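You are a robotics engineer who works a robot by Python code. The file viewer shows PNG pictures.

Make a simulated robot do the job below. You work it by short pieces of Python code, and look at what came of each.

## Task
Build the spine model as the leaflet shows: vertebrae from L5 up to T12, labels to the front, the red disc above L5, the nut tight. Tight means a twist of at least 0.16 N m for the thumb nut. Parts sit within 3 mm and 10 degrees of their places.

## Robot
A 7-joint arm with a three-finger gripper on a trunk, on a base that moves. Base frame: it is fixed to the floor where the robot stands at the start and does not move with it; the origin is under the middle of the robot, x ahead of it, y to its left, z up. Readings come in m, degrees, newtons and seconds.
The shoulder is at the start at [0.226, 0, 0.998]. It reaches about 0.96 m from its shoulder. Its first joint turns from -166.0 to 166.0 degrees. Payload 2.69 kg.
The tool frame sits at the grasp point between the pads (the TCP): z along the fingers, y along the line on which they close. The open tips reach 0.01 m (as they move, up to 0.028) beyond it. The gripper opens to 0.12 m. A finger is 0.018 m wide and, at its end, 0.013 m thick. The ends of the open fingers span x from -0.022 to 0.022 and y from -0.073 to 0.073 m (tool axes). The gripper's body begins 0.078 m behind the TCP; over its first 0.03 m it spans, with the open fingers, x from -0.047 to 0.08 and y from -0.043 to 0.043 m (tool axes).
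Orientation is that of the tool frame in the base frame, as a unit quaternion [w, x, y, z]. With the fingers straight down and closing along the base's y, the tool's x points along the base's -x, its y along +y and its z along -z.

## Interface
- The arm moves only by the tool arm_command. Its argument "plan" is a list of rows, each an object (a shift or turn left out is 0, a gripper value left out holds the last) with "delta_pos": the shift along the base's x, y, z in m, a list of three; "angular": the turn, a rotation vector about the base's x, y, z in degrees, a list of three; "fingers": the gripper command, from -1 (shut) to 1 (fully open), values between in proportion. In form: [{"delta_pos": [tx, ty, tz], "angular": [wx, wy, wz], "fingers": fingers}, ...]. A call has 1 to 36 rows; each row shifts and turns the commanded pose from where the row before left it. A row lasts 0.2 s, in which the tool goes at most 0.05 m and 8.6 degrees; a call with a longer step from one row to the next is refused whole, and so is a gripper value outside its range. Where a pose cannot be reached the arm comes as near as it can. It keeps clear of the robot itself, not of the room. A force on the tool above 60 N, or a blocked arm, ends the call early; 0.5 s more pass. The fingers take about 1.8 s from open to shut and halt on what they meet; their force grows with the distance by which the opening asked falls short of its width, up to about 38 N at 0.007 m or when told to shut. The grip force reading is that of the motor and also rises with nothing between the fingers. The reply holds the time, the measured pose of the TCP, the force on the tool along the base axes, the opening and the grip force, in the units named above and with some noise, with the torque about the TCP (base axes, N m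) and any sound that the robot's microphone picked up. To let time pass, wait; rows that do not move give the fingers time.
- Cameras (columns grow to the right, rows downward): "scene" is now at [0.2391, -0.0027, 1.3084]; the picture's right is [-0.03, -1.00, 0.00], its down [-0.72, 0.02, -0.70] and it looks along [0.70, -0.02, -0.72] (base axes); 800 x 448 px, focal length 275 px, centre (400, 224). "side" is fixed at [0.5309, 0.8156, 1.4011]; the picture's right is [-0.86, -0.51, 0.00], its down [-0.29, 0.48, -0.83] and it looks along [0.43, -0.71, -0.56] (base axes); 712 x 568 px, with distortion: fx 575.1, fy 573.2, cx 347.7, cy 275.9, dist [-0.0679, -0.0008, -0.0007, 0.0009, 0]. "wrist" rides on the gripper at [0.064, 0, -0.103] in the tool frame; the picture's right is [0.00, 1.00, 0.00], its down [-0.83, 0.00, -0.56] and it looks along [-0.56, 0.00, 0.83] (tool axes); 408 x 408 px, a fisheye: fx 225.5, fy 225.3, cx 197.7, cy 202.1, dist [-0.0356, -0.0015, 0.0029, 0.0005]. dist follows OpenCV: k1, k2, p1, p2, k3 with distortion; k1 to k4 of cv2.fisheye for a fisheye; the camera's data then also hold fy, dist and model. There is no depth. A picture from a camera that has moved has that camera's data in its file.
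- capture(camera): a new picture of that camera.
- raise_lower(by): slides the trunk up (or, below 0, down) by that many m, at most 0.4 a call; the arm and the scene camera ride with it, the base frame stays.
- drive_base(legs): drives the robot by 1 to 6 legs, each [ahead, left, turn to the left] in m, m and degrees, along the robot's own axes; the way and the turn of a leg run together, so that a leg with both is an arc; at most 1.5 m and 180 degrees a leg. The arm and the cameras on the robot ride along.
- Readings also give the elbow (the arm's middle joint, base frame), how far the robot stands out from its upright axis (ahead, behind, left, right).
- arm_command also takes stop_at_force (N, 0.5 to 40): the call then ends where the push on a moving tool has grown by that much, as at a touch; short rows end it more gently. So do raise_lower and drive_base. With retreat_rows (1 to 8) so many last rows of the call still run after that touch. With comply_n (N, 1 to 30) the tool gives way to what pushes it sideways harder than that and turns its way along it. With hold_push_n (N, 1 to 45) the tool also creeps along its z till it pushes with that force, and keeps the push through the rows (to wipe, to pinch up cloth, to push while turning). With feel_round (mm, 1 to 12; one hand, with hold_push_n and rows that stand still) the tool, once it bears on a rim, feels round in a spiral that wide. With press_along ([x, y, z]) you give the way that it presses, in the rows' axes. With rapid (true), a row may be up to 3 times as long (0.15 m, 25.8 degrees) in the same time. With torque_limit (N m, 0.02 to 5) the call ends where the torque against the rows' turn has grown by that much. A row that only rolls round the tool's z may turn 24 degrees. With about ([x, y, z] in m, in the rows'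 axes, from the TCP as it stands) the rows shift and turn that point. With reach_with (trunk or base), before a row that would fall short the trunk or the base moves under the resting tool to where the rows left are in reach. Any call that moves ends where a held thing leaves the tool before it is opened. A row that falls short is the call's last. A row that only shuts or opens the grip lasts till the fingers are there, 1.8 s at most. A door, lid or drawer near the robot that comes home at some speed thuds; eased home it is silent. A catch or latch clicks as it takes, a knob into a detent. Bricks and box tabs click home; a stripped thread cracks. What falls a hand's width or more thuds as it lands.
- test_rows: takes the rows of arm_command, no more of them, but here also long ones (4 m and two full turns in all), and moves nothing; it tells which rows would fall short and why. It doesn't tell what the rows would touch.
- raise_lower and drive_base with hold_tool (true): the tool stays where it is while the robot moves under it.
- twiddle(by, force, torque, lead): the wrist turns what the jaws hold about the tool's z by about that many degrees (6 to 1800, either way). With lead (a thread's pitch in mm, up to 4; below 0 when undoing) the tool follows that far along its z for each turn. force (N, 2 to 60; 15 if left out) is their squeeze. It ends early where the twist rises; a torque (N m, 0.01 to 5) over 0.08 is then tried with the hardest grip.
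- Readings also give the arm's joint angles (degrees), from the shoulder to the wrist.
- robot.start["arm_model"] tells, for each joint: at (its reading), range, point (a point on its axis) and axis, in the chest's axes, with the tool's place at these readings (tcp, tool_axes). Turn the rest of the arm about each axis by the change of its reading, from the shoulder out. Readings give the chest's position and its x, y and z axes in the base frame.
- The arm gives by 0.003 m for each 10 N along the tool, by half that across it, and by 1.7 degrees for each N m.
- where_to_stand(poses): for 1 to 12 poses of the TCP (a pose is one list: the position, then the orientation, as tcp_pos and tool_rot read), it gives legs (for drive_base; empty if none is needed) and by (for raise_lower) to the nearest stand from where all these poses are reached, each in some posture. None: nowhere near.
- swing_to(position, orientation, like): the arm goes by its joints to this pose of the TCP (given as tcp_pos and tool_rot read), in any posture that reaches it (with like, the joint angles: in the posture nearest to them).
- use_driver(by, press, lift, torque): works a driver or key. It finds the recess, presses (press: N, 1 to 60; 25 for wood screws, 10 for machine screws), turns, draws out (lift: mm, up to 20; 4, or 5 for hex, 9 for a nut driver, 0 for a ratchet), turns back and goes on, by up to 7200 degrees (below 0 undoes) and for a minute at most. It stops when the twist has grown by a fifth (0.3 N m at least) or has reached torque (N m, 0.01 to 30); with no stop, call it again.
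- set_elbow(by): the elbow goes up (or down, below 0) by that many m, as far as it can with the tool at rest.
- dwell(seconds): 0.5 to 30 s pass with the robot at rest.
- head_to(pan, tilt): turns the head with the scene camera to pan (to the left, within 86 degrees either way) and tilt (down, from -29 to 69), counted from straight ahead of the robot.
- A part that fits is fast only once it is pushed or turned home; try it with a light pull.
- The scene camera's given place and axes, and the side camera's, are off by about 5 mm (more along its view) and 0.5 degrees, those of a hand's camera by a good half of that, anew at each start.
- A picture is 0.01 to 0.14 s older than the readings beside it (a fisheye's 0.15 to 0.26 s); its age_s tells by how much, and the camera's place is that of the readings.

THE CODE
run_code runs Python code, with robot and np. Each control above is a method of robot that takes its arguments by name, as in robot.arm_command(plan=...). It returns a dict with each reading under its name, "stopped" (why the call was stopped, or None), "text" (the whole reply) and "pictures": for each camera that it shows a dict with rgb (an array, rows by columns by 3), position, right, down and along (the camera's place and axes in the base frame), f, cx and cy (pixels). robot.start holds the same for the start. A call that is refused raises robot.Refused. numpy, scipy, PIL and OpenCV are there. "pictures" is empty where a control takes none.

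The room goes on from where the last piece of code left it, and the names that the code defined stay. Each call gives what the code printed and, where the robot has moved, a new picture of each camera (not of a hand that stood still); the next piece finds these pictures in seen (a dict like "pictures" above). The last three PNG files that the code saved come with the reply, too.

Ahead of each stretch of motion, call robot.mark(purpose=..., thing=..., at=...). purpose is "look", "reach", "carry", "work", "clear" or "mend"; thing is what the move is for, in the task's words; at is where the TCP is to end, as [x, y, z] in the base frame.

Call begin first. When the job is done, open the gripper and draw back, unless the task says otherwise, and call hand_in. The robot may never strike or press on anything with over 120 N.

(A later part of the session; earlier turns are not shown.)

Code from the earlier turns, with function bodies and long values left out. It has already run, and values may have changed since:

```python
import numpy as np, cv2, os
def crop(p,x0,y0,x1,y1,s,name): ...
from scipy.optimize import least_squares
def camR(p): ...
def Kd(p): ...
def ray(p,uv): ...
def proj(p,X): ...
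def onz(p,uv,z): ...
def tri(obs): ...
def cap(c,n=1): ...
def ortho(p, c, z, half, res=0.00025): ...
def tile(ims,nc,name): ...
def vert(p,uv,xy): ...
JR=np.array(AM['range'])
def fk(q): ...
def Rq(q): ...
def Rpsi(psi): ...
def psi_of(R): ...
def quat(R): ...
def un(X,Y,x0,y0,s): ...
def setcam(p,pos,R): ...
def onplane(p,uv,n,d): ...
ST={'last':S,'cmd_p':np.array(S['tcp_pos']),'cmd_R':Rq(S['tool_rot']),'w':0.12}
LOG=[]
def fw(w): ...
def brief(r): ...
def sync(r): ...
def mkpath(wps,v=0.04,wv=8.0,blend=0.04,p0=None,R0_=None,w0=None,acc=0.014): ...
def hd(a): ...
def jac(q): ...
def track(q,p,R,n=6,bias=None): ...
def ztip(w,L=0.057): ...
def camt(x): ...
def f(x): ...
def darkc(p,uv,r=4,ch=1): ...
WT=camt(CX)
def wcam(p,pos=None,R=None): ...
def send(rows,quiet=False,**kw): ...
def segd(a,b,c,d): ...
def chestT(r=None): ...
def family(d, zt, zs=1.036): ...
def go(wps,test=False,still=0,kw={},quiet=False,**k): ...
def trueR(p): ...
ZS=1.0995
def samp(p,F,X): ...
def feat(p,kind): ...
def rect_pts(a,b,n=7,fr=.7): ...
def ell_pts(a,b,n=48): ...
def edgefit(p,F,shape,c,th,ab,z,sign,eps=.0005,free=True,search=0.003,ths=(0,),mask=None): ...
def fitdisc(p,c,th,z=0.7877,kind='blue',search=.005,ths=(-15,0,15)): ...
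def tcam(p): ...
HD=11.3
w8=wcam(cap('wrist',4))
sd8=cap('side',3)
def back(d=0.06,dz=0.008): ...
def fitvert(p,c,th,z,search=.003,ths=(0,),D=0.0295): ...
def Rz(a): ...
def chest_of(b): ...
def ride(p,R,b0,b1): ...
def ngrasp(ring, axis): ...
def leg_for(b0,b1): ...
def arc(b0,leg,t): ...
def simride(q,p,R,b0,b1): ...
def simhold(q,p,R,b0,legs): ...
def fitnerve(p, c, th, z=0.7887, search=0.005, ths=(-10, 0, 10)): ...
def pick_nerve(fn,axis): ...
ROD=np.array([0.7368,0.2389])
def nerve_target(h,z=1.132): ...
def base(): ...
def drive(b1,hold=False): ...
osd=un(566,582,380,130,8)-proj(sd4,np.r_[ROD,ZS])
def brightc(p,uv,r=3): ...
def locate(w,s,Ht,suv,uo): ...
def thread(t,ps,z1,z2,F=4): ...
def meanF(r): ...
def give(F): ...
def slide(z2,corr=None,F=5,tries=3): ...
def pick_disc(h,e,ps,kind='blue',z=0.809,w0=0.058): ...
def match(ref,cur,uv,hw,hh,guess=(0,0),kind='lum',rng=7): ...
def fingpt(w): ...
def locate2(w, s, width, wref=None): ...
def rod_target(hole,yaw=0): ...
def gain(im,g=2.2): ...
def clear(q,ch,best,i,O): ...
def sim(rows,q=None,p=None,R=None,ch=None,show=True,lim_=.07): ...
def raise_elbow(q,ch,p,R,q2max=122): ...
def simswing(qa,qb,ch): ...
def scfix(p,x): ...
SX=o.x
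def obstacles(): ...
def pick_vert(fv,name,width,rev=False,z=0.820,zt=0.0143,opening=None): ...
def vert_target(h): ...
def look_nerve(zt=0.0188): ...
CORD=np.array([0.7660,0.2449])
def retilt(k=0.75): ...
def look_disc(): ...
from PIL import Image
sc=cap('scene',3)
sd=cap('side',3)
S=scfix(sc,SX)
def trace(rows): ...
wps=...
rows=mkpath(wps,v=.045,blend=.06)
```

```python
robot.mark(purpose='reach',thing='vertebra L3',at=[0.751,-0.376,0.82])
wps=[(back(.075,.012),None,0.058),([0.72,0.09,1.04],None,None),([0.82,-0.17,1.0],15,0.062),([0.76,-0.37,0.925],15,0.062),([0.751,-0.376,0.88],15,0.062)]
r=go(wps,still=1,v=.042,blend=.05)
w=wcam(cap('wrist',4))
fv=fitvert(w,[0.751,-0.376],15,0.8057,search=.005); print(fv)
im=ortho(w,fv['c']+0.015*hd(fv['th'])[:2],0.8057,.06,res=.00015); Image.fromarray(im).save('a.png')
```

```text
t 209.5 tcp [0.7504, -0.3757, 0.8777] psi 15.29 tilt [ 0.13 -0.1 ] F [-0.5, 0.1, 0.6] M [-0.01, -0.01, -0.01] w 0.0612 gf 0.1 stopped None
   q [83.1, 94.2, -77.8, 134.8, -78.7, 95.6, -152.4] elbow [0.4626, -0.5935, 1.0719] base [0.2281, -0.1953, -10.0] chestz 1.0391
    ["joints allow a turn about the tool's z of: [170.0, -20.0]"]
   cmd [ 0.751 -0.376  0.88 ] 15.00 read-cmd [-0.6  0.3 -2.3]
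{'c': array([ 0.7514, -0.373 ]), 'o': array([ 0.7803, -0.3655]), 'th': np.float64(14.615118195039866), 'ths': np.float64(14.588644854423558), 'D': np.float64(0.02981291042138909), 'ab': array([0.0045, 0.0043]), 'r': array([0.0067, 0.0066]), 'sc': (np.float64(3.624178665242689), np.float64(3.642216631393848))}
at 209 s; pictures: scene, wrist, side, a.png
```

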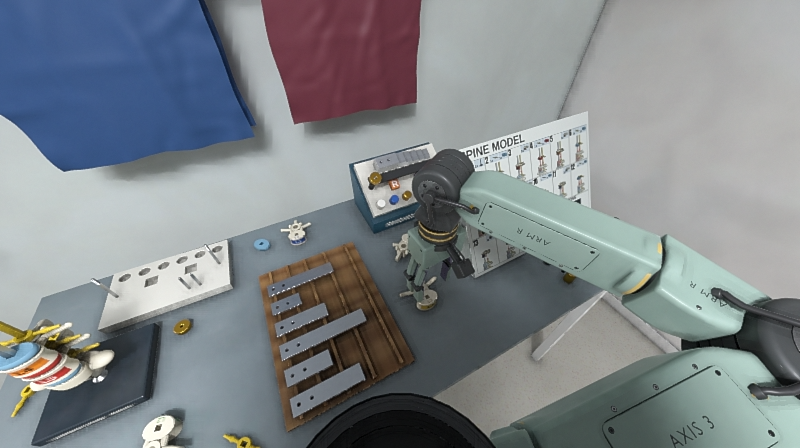

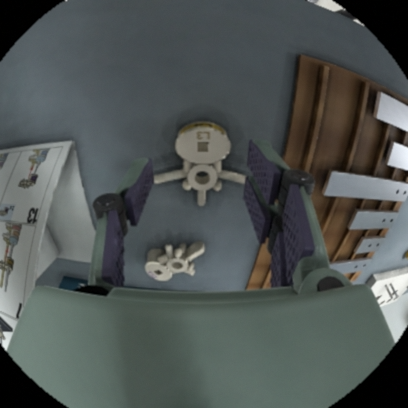

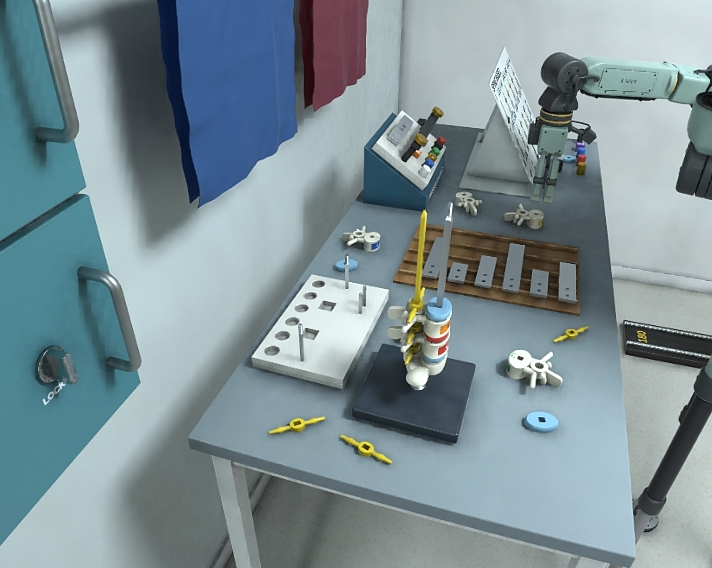

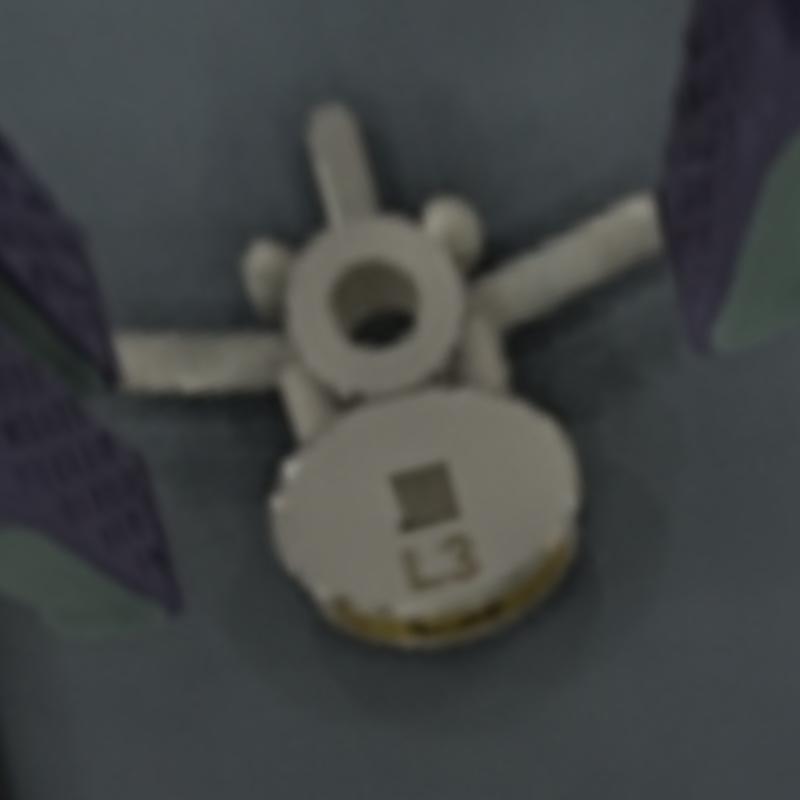

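```python
def rd(n=10):
    rs=[robot.capture(camera='wrist') for i in range(n)]
    return rs
rs=rd(6); print([k for k in rs[0].keys()])
print(np.round([x.get('tcp_pos',[0,0,0]) for x in rs],4))
print(np.round(np.mean([x['pictures']['wrist']['position'] for x in rs],0)-w['position'],4))
```

```text
['stopped', 'text', 'taken', 'pictures']
[[0 0 0]
 [0 0 0]
 [0 0 0]
 [0 0 0]
 [0 0 0]
 [0 0 0]]
[-0.0019  0.0013 -0.0033]
at 209 s; pictures: none, as the robot has not moved
```

```python
for nm in ['w8','w17']:
    x=globals()[nm]; print(nm,np.round((x['given'][0]-x['position'])*1000,1),np.round(x['tp'],3))
print(np.round((w['given'][0]-w['position'])*1000,1))
ps=np.array([robot.capture(camera='wrist')['pictures']['wrist']['position'] for i in range(20)]); print(np.round((ps.mean(0)-w['position'])*1000,1),np.round(ps.std(0)*1000,1))
print(WT['position'])
for r_,p_,R_ in LOG[-22:]: print(np.round(p_,3),np.round((np.array(r_['tcp_pos'])-p_)*1000,1),r_['stopped'] and 'STOP',round(psi_of(R_)),r_['chest']['position'][2] if isinstance(r_.get('chest'),dict) else '')
```

```text
w8 [-1.1  1.9 -2.3] [0.717 0.235 1.141]
w17 [-1.1 -2.6  1.5] [0.771 0.218 1.132]
[-1.9  1.3 -3.3]
[-1.9  1.3 -3.3] [0. 0. 0.]
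[ 0.0633 -0.001  -0.1056]
[0.736 0.238 1.029] [-0.1 -0.  -0.4] None 12 
[0.648 0.221 1.079] [ 0.3 -0.3 -0.1] None 11 
[ 1.15  -0.652  1.02 ] [-1.1 -0.5  1.5] None -14 
[ 1.128 -0.638  0.82 ] [-0.3  1.3  4.8] None -12 
[ 0.854 -0.29   1.151] [-0.4  1.6 -0.9] None -169 
[0.737 0.239 1.15 ] [-0.7  0.9  3.4] None -169 
[0.737 0.239 1.093] [-1.2  1.7  2.3] None -169 
[0.737 0.239 1.029] [-1.4  1.5  4.1] None -169 
[0.737 0.239 1.029] [-1.4  1.5  4.1] None -169 
[ 0.774 -0.652  0.862] [-1.3  0.8  3. ] None -68 
[ 0.776 -0.65   0.81 ] [-2.   0.6  1.8] None -69 
[ 0.776 -0.65   0.807] [-2.9  2.1  1.8] STOP -69 
[ 0.776 -0.65   0.805] [-1.2  0.5  5.7] None -69 
[ 0.773 -0.649  0.835] [-1.4  0.8  4.9] None -69 
[0.771 0.218 1.132] [-1.2  1.7  1.4] None -90 
[0.771 0.219 1.101] [1.2 1.5 3.3] STOP -89 
[ 0.721 -0.484  0.875] [0.6 0.4 5.9] None -36 
[ 0.72  -0.484  0.809] [1.1 1.1 0.6] None -36 
[0.717 0.235 1.141] [1.  0.2 1.6] None 11 
[0.737 0.239 1.029] [-0.2  1.2 -1.3] None 12 
[0.737 0.239 1.029] [-0.2  1.2 -1.2] None 12 
[ 0.751 -0.376  0.88 ] [-0.6  0.3 -2.3] None 15
at 209 s; pictures: none, as the robot has not moved
```

```python
fv['c']=fv['c']+0.0002*hd(fv['th'])[:2]
h,w=pick_vert(fv,'L3',0.047,z=0.821)
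```

```text
t 211.9 tcp [0.752, -0.3707, 0.8208] psi 14.82 tilt [ 0.03 -0.23] F [0.1, -0.4, 0.9] M [-0.02, 0.01, 0.0] w 0.0461 gf 21.0 stopped None
   q [82.8, 90.6, -87.1, 136.3, -87.6, 91.7, -150.9] elbow [0.4691, -0.594, 1.0434] base [0.2281, -0.1953, -10.0] chestz 1.0391
    ['mean force: [0.1, 0.05, 0.13]', "joints allow a turn about the tool's z of: [320.0, -20.0]"]
   cmd [ 0.7516 -0.373   0.821 ] 14.62 read-cmd [ 0.4  2.3 -0.2]
{'c': array([0.0007, 0.0002]), 'o': array([-0.0288, -0.0003]), 'th': np.float64(-179.09636088924745), 'ths': np.float64(178.56786294680768), 'D': np.float64(0.029496329242351096), 'ab': array([0.0044, 0.0041]), 'r': array([0.0068, 0.0067]), 'sc': (np.float64(2.456627104660746), np.float64(3.771318574210548))}
at 212 s; pictures: scene, wrist, side, a.png
```

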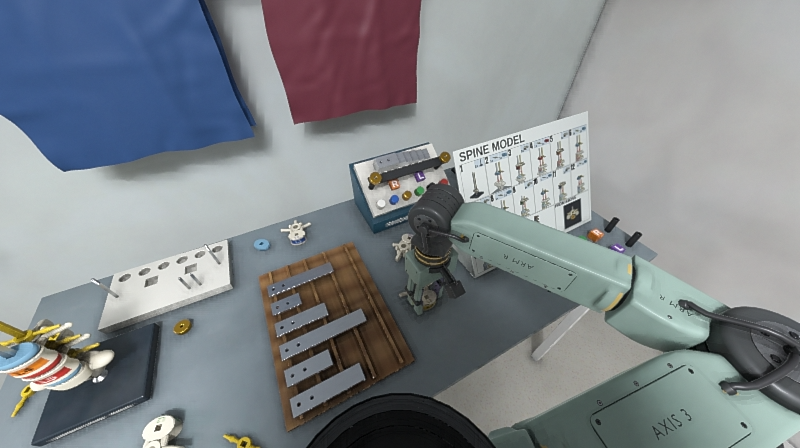

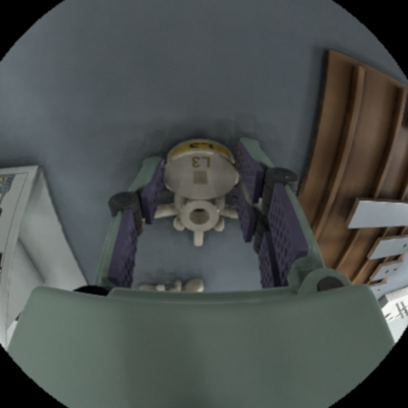

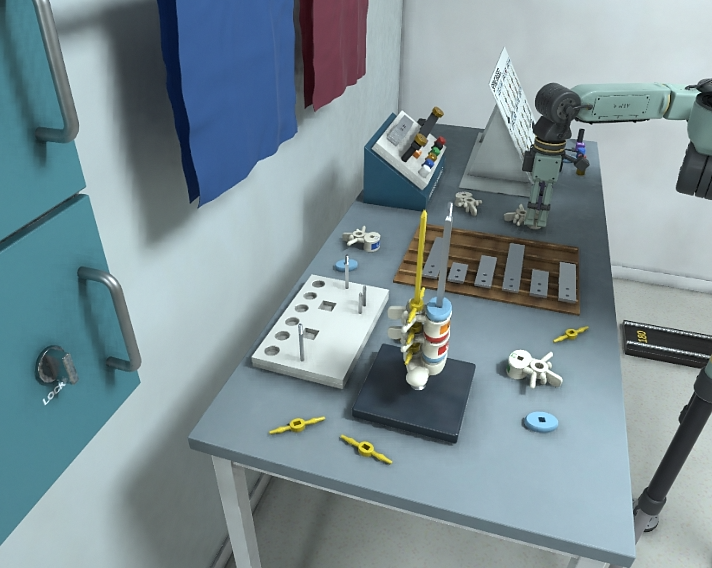

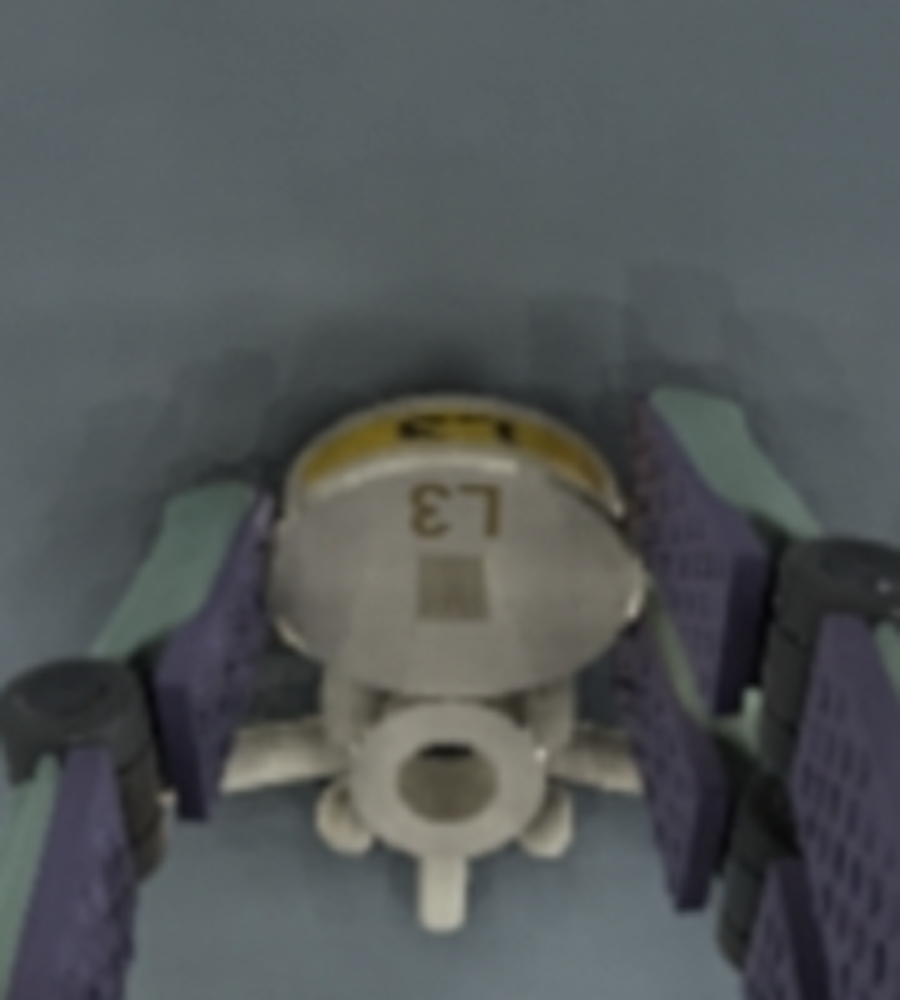

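```python
hL3=h; t,ps=vert_target(h); ps=(ps+180)%360-180; print(t,ps)
VH=t+0.025*hd(HD)+0.05*hd(HD-90); VH[2]=1.148
p=ST['cmd_p']
wps=[(p+[0.003,0.003,.06],None,None),([0.83,-0.2,1.0],ps,None),([0.80,0.07,1.135],ps,None),(VH,ps,None)]
rows=mkpath(wps,v=.042,blend=.06); trace(rows); print(robot.test_rows(plan=rows)['text']); sim(rows)
ww=wcam(w,VH,Rpsi(ps)); print(proj(ww,np.r_[ROD,ZS]),proj(ww,np.r_[CORD,1.084]))
```

```text
[0.7375 0.2389 0.    ] 12.203639110752533
1 [ 0.754 -0.369  0.862] [  82.   93.  -81.  135.  -81.   94. -151.] [ 0.472 -0.594  1.065]
3 [ 0.778 -0.316  0.919] [  72.   99.  -73.  132.  -72.   96. -141.] [ 0.534 -0.579  1.105]
5 [ 0.807 -0.253  0.963] [  60.  105.  -70.  125.  -66.   97. -133.] [ 0.601 -0.545  1.144]
7 [ 0.825 -0.185  1.006] [  48.  111.  -69.  118.  -61.   97. -126.] [ 0.652 -0.497  1.18 ]
9 [ 0.82  -0.111  1.044] [  37.  117.  -69.  112.  -57.   97. -119.] [ 0.687 -0.441  1.214]
11 [ 0.812 -0.038  1.081] [  25.  123.  -70.  104.  -53.   98. -114.] [ 0.71  -0.377  1.244]
13 [0.804 0.036 1.117] [  11.  124.  -71.   93.  -54.  103. -109.] [ 0.734 -0.304  1.25 ]
15 [0.79  0.114 1.139] [  -6.  124.  -75.   81.  -57.  107. -105.] [ 0.743 -0.221  1.248]
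17 [0.775 0.181 1.147] [ -19.  124.  -79.   70.  -60.  109. -104.] [ 0.734 -0.151  1.246]
18 [0.772 0.195 1.148] [ -22.  124.  -81.   68.  -60.  110. -104.] [ 0.729 -0.137  1.245]
every row is in reach
sim: q [ -22.  124.  -81.   68.  -60.  110. -104.] elbow [ 0.7294 -0.1369  1.2452] lim 0 {'fing-rod': (0.021, 18)}
[269.5397 126.9658] [259.7311 156.2681]
at 212 s; pictures: scene, wrist, side
```

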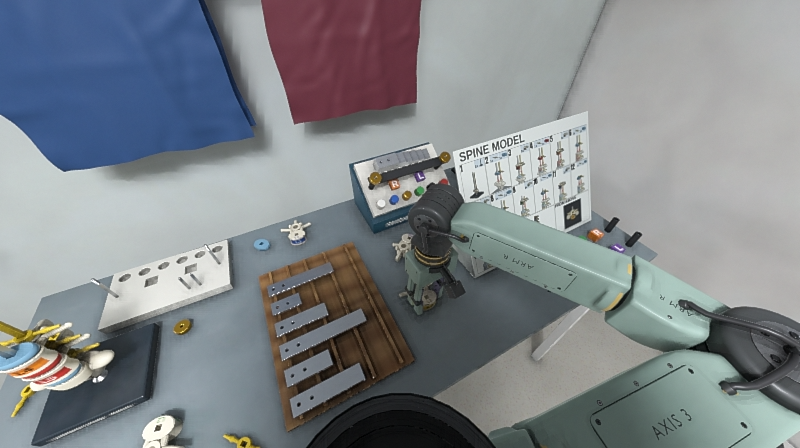

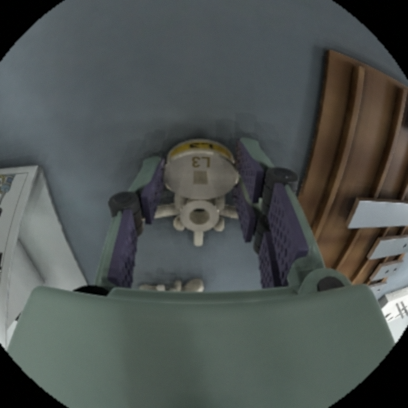

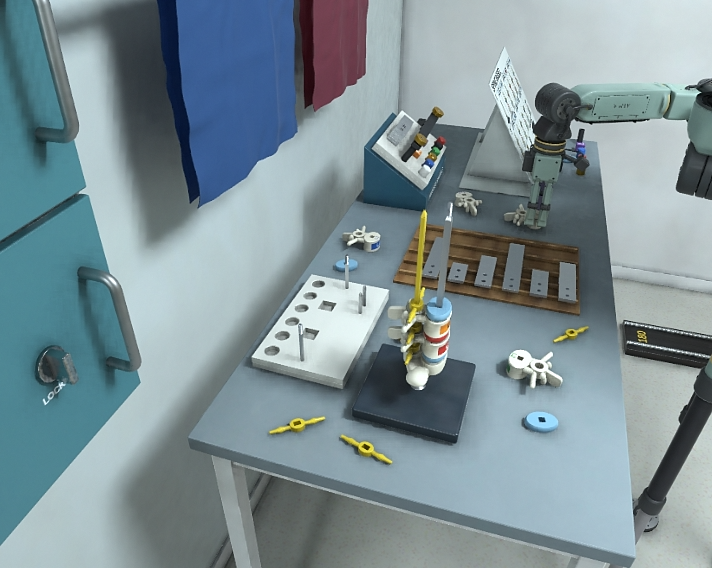

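```python
robot.mark(purpose='carry',thing='vertebra L3',at=[float(t[0]),float(t[1]),1.029])
r=go(wps,v=.042,blend=.06,still=2)
w=wcam(cap('wrist',4)); s=cap('side',4)
h=fitvert(tcam(w),[0,0],180,0.0143); print(h)
uv=proj(w,np.r_[ROD,ZS]); print(uv)
H=ST['cmd_p']+ST['cmd_R']@np.r_[h['o'],0.0143]; print(proj(s,H)+osd)
crop(w,230,100,310,170,12,'a.png'); crop(s,380,140,480,230,10,'b.png')
```

```text
t 216.3 tcp [0.7729, 0.1972, 1.1475] psi 12.63 tilt [0.1  0.13] F [-0.8, 0.1, -0.5] M [-0.01, 0.03, -0.03] w 0.0461 gf 21.8 stopped None
   q [-22.4, 123.2, -79.5, 67.5, -61.6, 110.4, -104.2] elbow [0.7316, -0.1334, 1.239] base [0.2281, -0.1953, -10.0] chestz 1.0389
    ['mean force: [-0.01, 0.29, -0.47]', "joints allow a turn about the tool's z of: [270.0, -70.0]"]
   cmd [0.7719 0.1948 1.148 ] 12.20 read-cmd [ 1.   2.4 -0.5]
{'c': array([0.0006, 0.0005]), 'o': array([-0.0286, -0.0003]), 'th': np.float64(-178.50230231999632), 'ths': np.float64(180.55391988021867), 'D': np.float64(0.029236339590820254), 'ab': array([0.0043, 0.0044]), 'r': array([0.0067, 0.0067]), 'sc': (np.float64(7.012422772939113), np.float64(5.868058706968526))}
[269.5397 126.9658]
[416.9937 153.2828]
at 216 s; pictures: scene, wrist, side, a.png, b.png
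```

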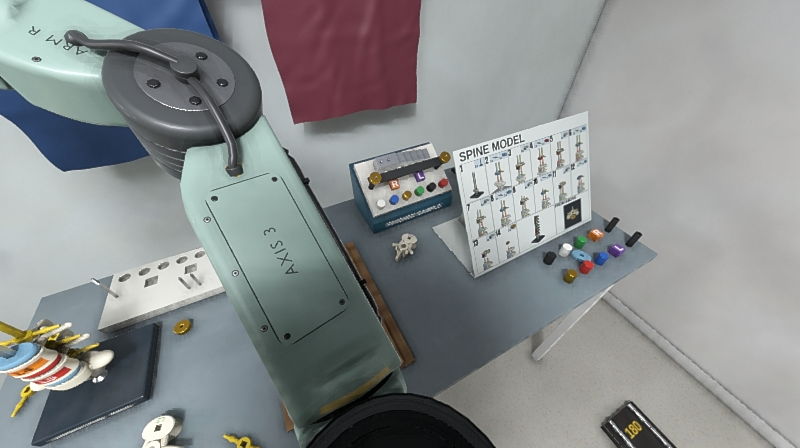

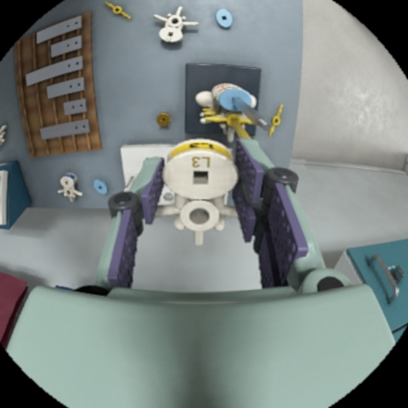

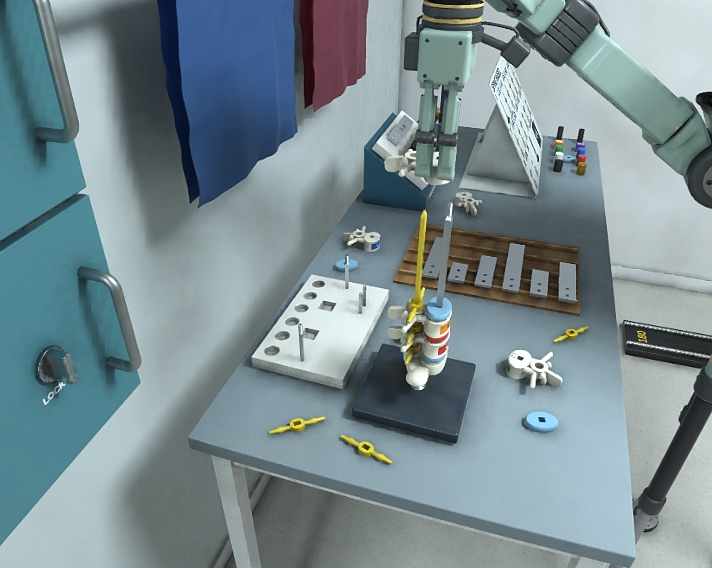

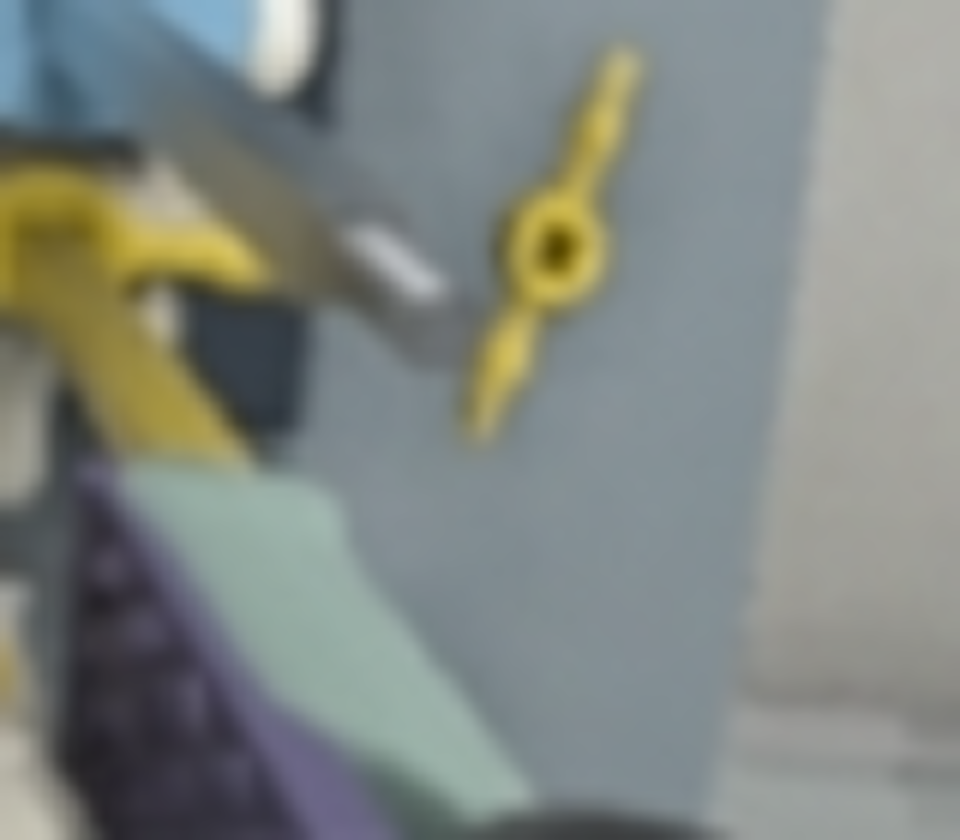

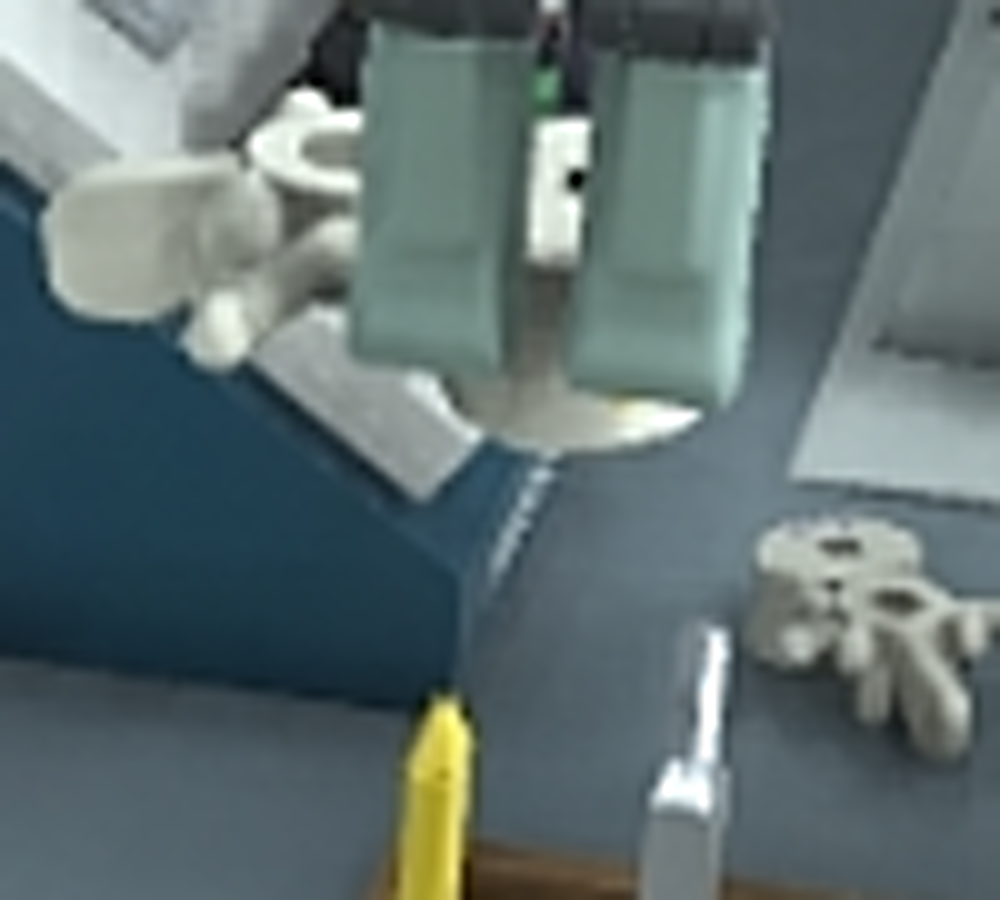

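```python
def locate3(w,s,suv,width):
    X0=w8['tp']+w8['tR']@fingpt(.0459); X1=w['tp']+w['tR']@fingpt(width); v0=proj(sd8,X0)+osd; gs2=proj(s,X1)-proj(sd8,X0)
    ds,cs=match(sd8,s,v0,19,22,gs2)
    def f(d): return np.r_[(proj(w,np.r_[ROD,ZS]-d)-suv)/.4,(proj(s,X1+d)-proj(sd8,X0)-ds)/.3,d/.01]
    o=least_squares(f,np.zeros(3)); print('side',ds-gs2,round(cs,2),'offset mm',o.x*1000,'res',o.fun[:4]*.3); return o.x
d=locate3(w,s,np.array([266.6,126.6]),0.0461)
a=w['rgbf'][110:140,250:282]; a=(a-a.min())/(170-a.min())*255
im=cv2.resize(np.clip((w['rgbf'][110:140,250:282]-90)*3.5,0,255).astype(np.uint8),None,fx=28,fy=28,interpolation=cv2.INTER_CUBIC)
def dot(im,uv,x0,y0,s_,c=(255,0,0)): cv2.circle(im,(int((uv[0]-x0+.5)*s_),int((uv[1]-y0+.5)*s_)),2,c,-1)
for a_ in np.arange(0,360,15):
    for z_ in (ZS,ZS-.02): dot(im,proj(w,np.r_[ROD,z_]+.0025*hd(a_)-d),250,110,28)
for k in range(4):
    for z_ in np.arange(ZS-.02,ZS-.07,-.002): dot(im,proj(w,np.r_[ROD,z_]+.004*2**.5*hd(HD+45+90*k)-d),250,110,28,(0,255,0))
Image.fromarray(im).save('a.png')
im=cv2.resize(s['rgb'][140:190,390:470],None,fx=14,fy=14,interpolation=cv2.INTER_CUBIC)
for a_ in np.arange(0,360,15):
    dot(im,proj(s,H+d+.0067*hd(a_))+osd,390,140,14); dot(im,proj(s,H+d+.0135*hd(a_))+osd,390,140,14)
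dot(im,proj(s,ST['cmd_p']+d+ST['cmd_R']@np.r_[h['c'],0.0143])+osd,390,140,14)
Image.fromarray(im).save('b.png')
```

```text
side [ 0.3099 -1.2572] 0.79 offset mm [-0.7897  1.4355  2.205 ] res [ 0.0017  0.0208 -0.0227 -0.0068]
at 216 s; pictures: a.png, b.png
```

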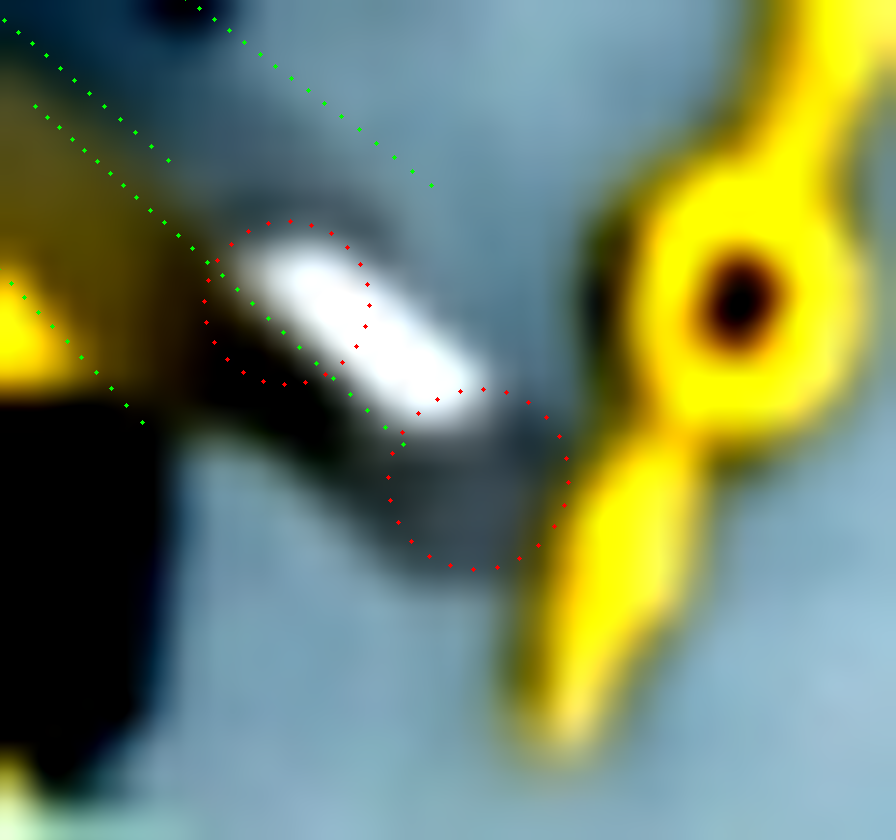

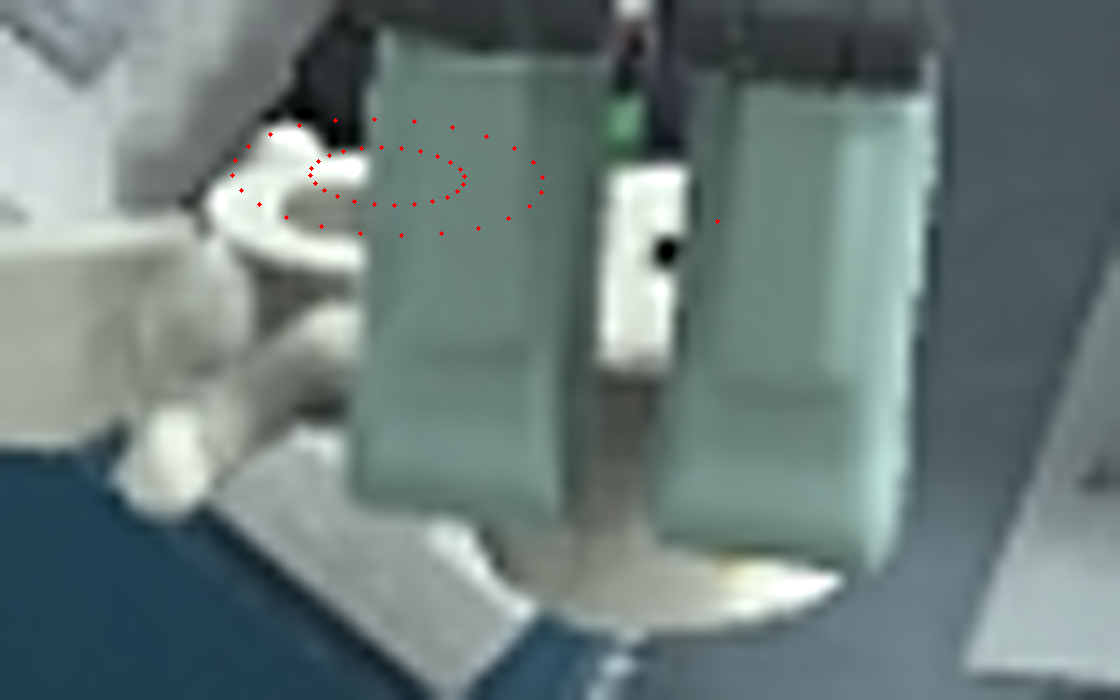

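```python
d2=locate(w,s,np.r_[h['o'],0.0143],np.array([266.5,126.8]),np.array([415.1,154.4]))
for zt in (0.0143,0.016,0.0175):
    hh=fitvert(tcam(w),[0,0],180,zt); print(zt,hh['c'],hh['o'],hh['D'])
    dd=locate(w,s,np.r_[hh['o'],zt],np.array([266.5,126.8]),np.array([415.1,154.4])); tt,pp=vert_target(hh); print('  target in old cmd frame',tt[:2]-dd[:2],pp%360)
print('finger-based',vert_target(h)[0][:2]-d[:2])
print(osd, fingpt(.0459))
tile([cv2.resize(sd8['rgb'][150:230,430:510],None,fx=8,fy=8,interpolation=cv2.INTER_CUBIC),cv2.resize(s['rgb'][120:200,400:480],None,fx=8,fy=8,interpolation=cv2.INTER_CUBIC)],2,'a.png')
print(proj(sd8,w8['tp']+w8['tR']@fingpt(.0459))+osd,proj(s,w['tp']+w['tR']@fingpt(.0459))+osd)
```

```text
offset mm [ 0.0157  2.7479 -0.9265] res [-0.0048 -0.559   0.878   0.319 ]
0.0143 [0.0006 0.0005] [-0.0286 -0.0003] 0.029236339590820254
offset mm [ 0.0157  2.7479 -0.9265] res [-0.0048 -0.559   0.878   0.319 ]
  target in old cmd frame [0.7375 0.2359] 12.797697680003694
0.016 [-0.0002  0.0005] [-0.0299 -0.0003] 0.029650984658107213
offset mm [-0.4736  2.0879  0.6916] res [-0.001  -0.2727  0.4234  0.1561]
  target in old cmd frame [0.7371 0.2363] 12.798114939724542
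0.0175 [-0.001   0.0005] [-0.031  -0.0003] 0.03001722275256523
offset mm [-0.9102  1.5038  2.119 ] res [ 0.0026 -0.0182  0.027   0.0133]
  target in old cmd frame [0.7368 0.2367] 12.798518926758106
finger-based [0.7383 0.2372]
[ 0.7657 -1.2168] [ 0.      0.036  -0.0007]
[466.3623 183.9393] [435.1213 155.3274]
at 216 s; pictures: a.png
```

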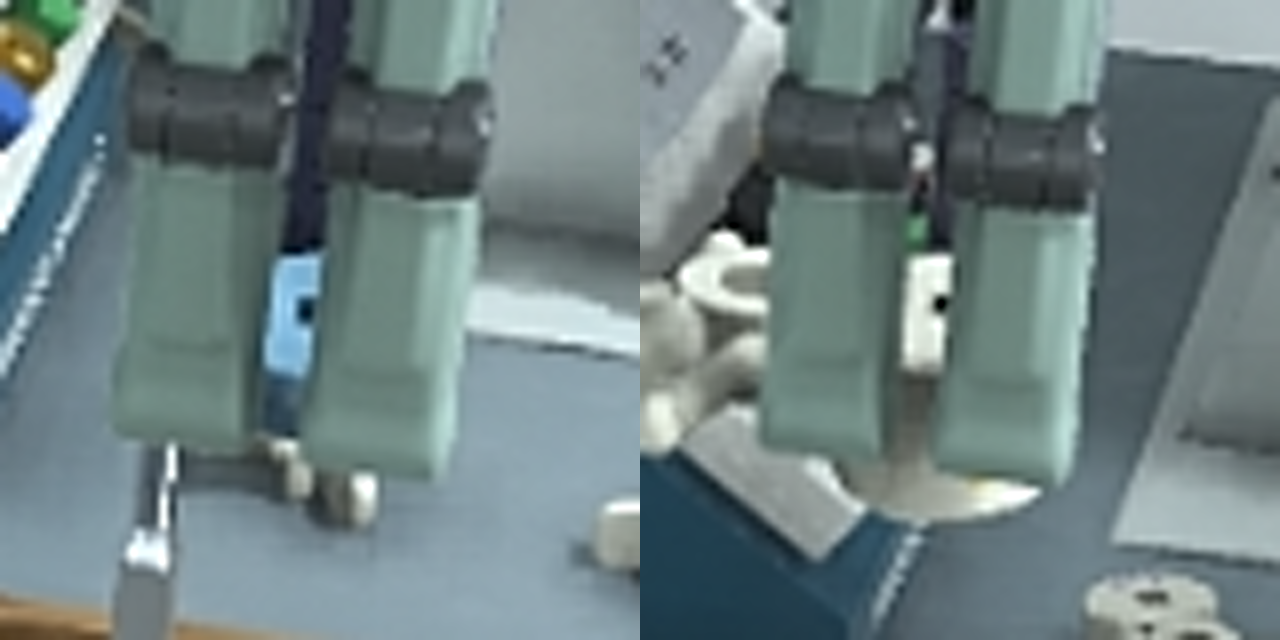

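```python
hh=fitvert(tcam(w),[0,0],180,0.0175)
ST['cmd_p']=ST['cmd_p']+np.array([-.00085,.00147,.00215])
t,ps=vert_target(hh); ps=(ps+180)%360-180; ps-=0.3; print(t,ps)
robot.mark(purpose='carry',thing='vertebra L3',at=[float(t[0]),float(t[1]),1.029])
rows=mkpath([([t[0],t[1],1.149],ps,None),([t[0],t[1],1.146],ps,None)],v=.02,blend=.003,acc=.007)
r=go([([t[0],t[1],1.149],ps,None),([t[0],t[1],1.029],ps,None)],v=0.0055,blend=.003,still=2,kw=dict(stop_at_force=4.5))
crop(cap('side',2),380,150,500,330,5,'a.png')
```

```text
[0.7359 0.2382 0.    ] 12.498518926758106
t 223.8 tcp [0.7362, 0.2391, 1.0269] psi 12.63 tilt [0.1  0.13] F [-0.5, 0.6, 0.4] M [-0.02, 0.02, 0.0] w 0.0461 gf 21.9 stopped None
   q [-24.4, 115.7, -85.5, 80.4, -65.4, 98.0, -94.8] elbow [0.7495, -0.1167, 1.1977] base [0.2281, -0.1953, -10.0] chestz 1.0386
    ['mean force: [0.42, 2.17, 0.55]', "joints allow a turn about the tool's z of: [270.0, -80.0]"]
   cmd [0.7359 0.2382 1.029 ] 12.50 read-cmd [ 0.3  0.9 -2.1]
at 224 s; pictures: scene, wrist, side, a.png
```

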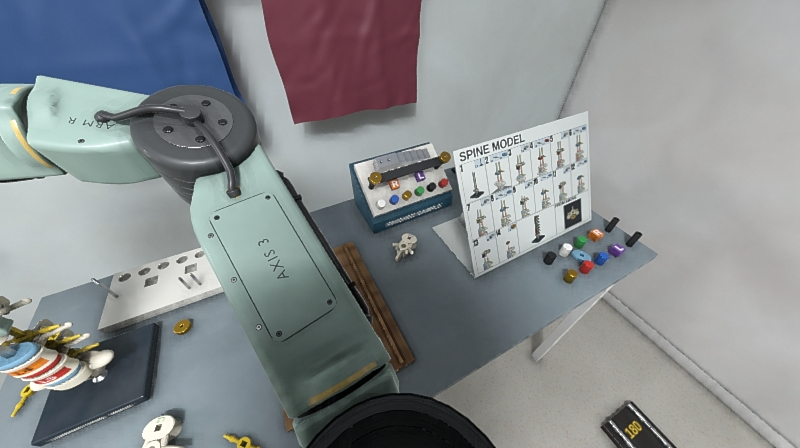

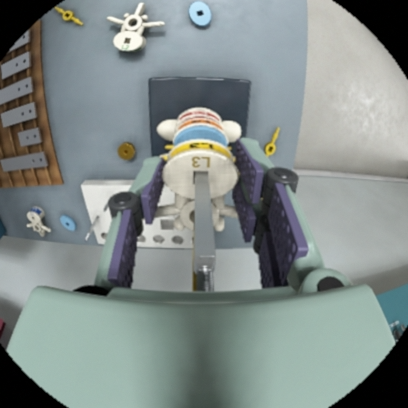

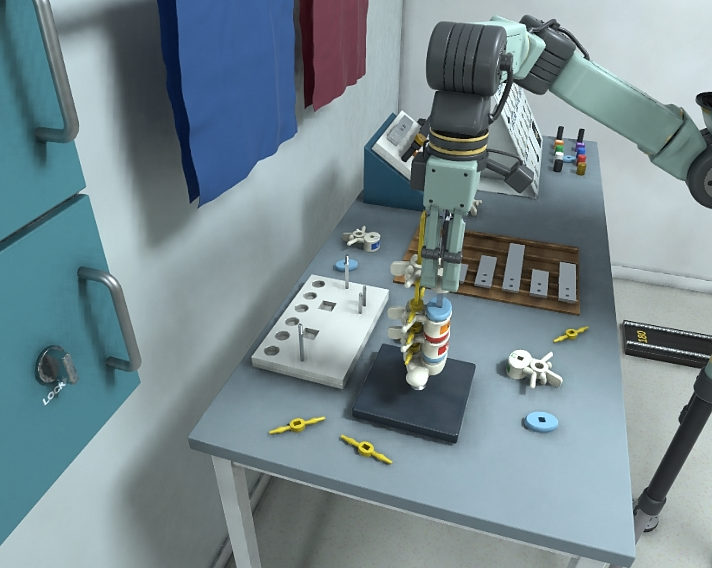

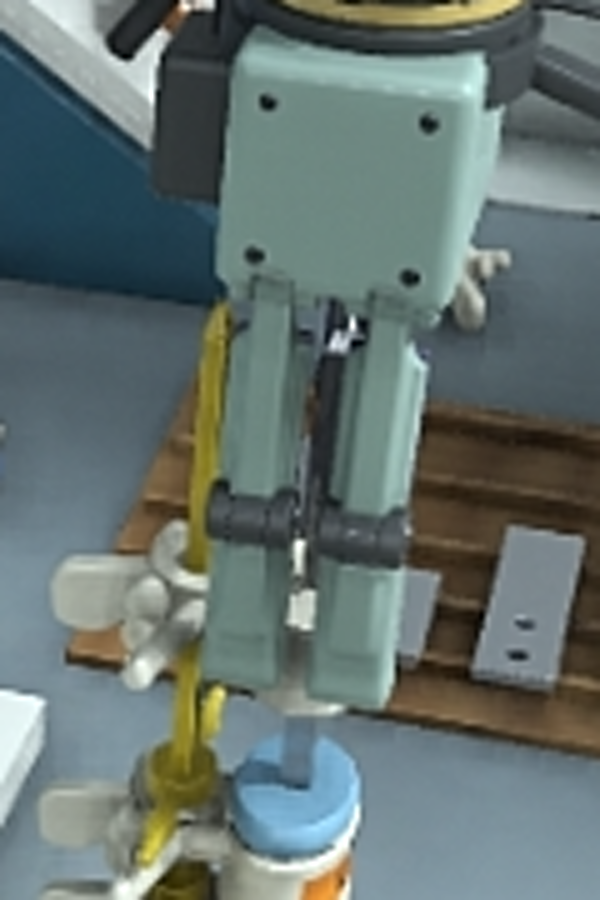

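```python
robot.mark(purpose='clear',thing='vertebra L3',at=[float(x) for x in ST['cmd_p']])
r=send([{'delta_pos':[0,0.0004,0],'fingers':fw(0.052)},{'fingers':fw(0.059)},{'delta_pos':[0,0,0]}])
crop(cap('side',3),370,230,480,400,6,'a.png')
```

```text
t 225.0 tcp [0.7361, 0.239, 1.0266] psi 12.63 tilt [-0.01  0.11] F [0.4, 0.1, 0.8] M [0.02, -0.04, -0.02] w 0.0592 gf 0.1 stopped None
   q [-24.4, 115.6, -85.6, 80.4, -65.4, 98.0, -94.8] elbow [0.7533, -0.1148, 1.1939] base [0.2281, -0.1953, -10.0] chestz 1.0386
    ['mean force: [-0.03, -0.22, 0.58]', "joints allow a turn about the tool's z of: [270.0, -80.0]"]
   cmd [0.7359 0.2386 1.029 ] 12.50 read-cmd [ 0.2  0.4 -2.4]
at 225 s; pictures: scene, wrist, side, a.png
```

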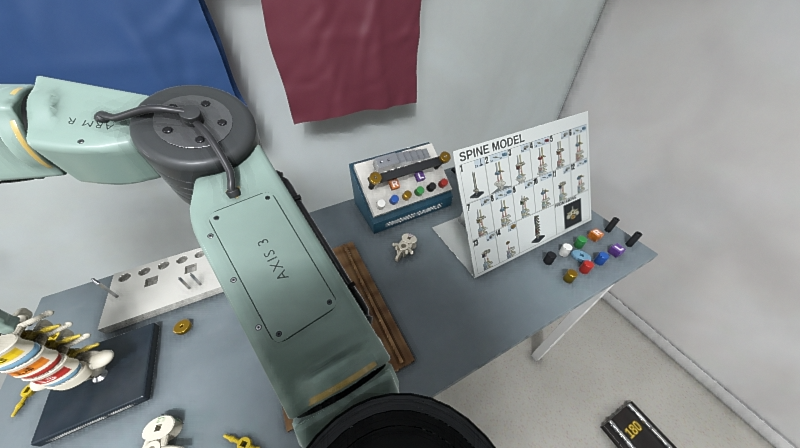

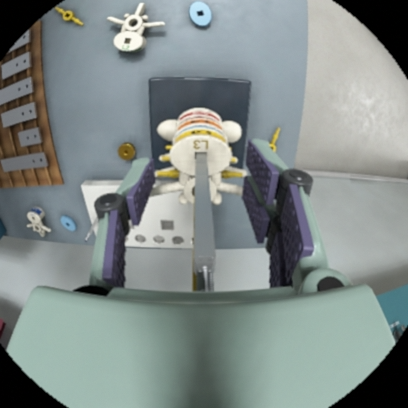

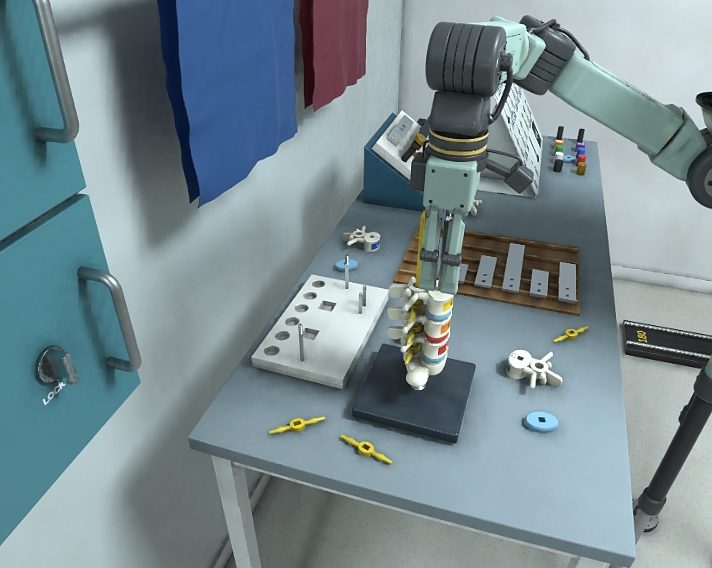

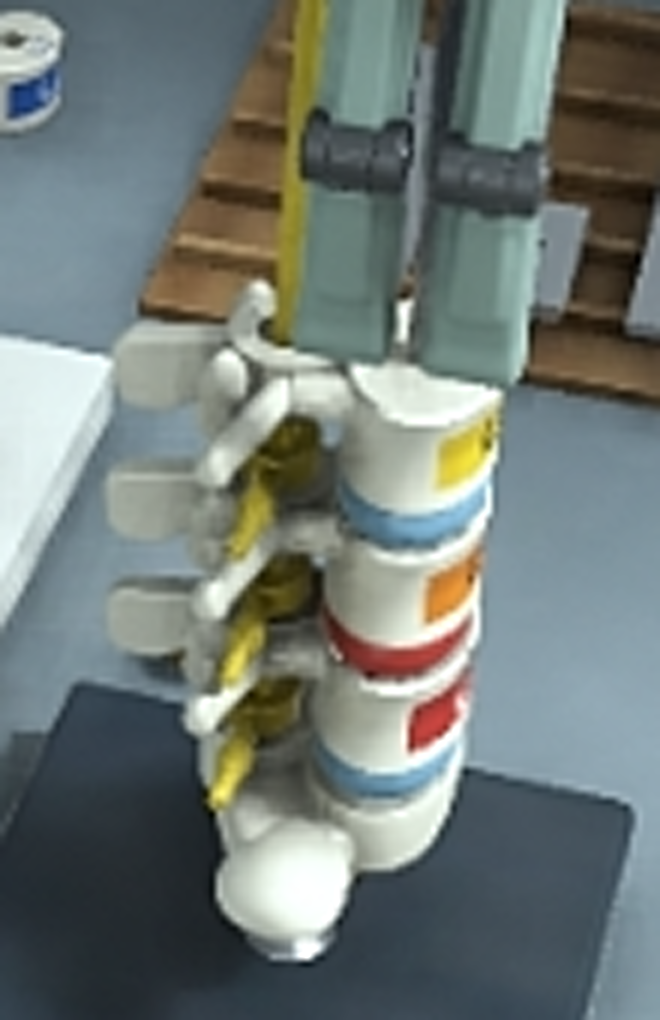

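```python
print({k:[(np.round(a,3),np.round(b,3),r_) for a,b,r_ in v][:2] for k,v in obstacles().items()})
for r_,p_,R_ in LOG:
    b=r_['robot x, y, heading']
    if b[1]>0.2: print(np.round(p_,3),round(psi_of(R_)),np.round(r_['joint angles']),np.round(r_['elbow'],3) if 'elbow' in r_ else '',np.round(b,2),(r_['stopped'] or '')[:40])
```

```text
{'rod': [(array([0.737, 0.239, 0.8  ]), array([0.737, 0.239, 1.1  ]), 0.005), (array([0.766, 0.245, 0.8  ]), array([0.766, 0.245, 1.09 ]), 0.005)], 'leaf': [(array([ 0.927, -0.473,  1.053]), array([ 1.026, -0.887,  1.053]), 0.001), (array([ 0.909, -0.478,  1.019]), array([ 1.008, -0.891,  1.019]), 0.001)], 'panel': [(array([ 1.022, -0.325,  0.949]), array([ 1.067, -0.527,  0.949]), 0.018), (array([ 1.136, -0.275,  0.925]), array([ 1.19 , -0.52 ,  0.925]), 0.01)], 'cloth': [(array([1.11, 0.29, 1.03]), array([ 1.267, -0.51 ,  1.03 ]), 0.02), (array([1.11, 0.29, 1.1 ]), array([ 1.267, -0.51 ,  1.1  ]), 0.02)], 'cab': [(array([0.935, 0.556, 0.99 ]), array([0.81 , 1.143, 0.99 ]), 0.0), (array([0.935, 0.556, 1.07 ]), array([0.81 , 1.143, 1.07 ]), 0.0)]}
Traceback (most recent call last):
  File "code101", line 2, in <module>
    for r_,p_,R_ in LOG:
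        ^^^^^^^^
ValueError: too many values to unpack (expected 3)
at 225 s; pictures: none, as the robot has not moved
```

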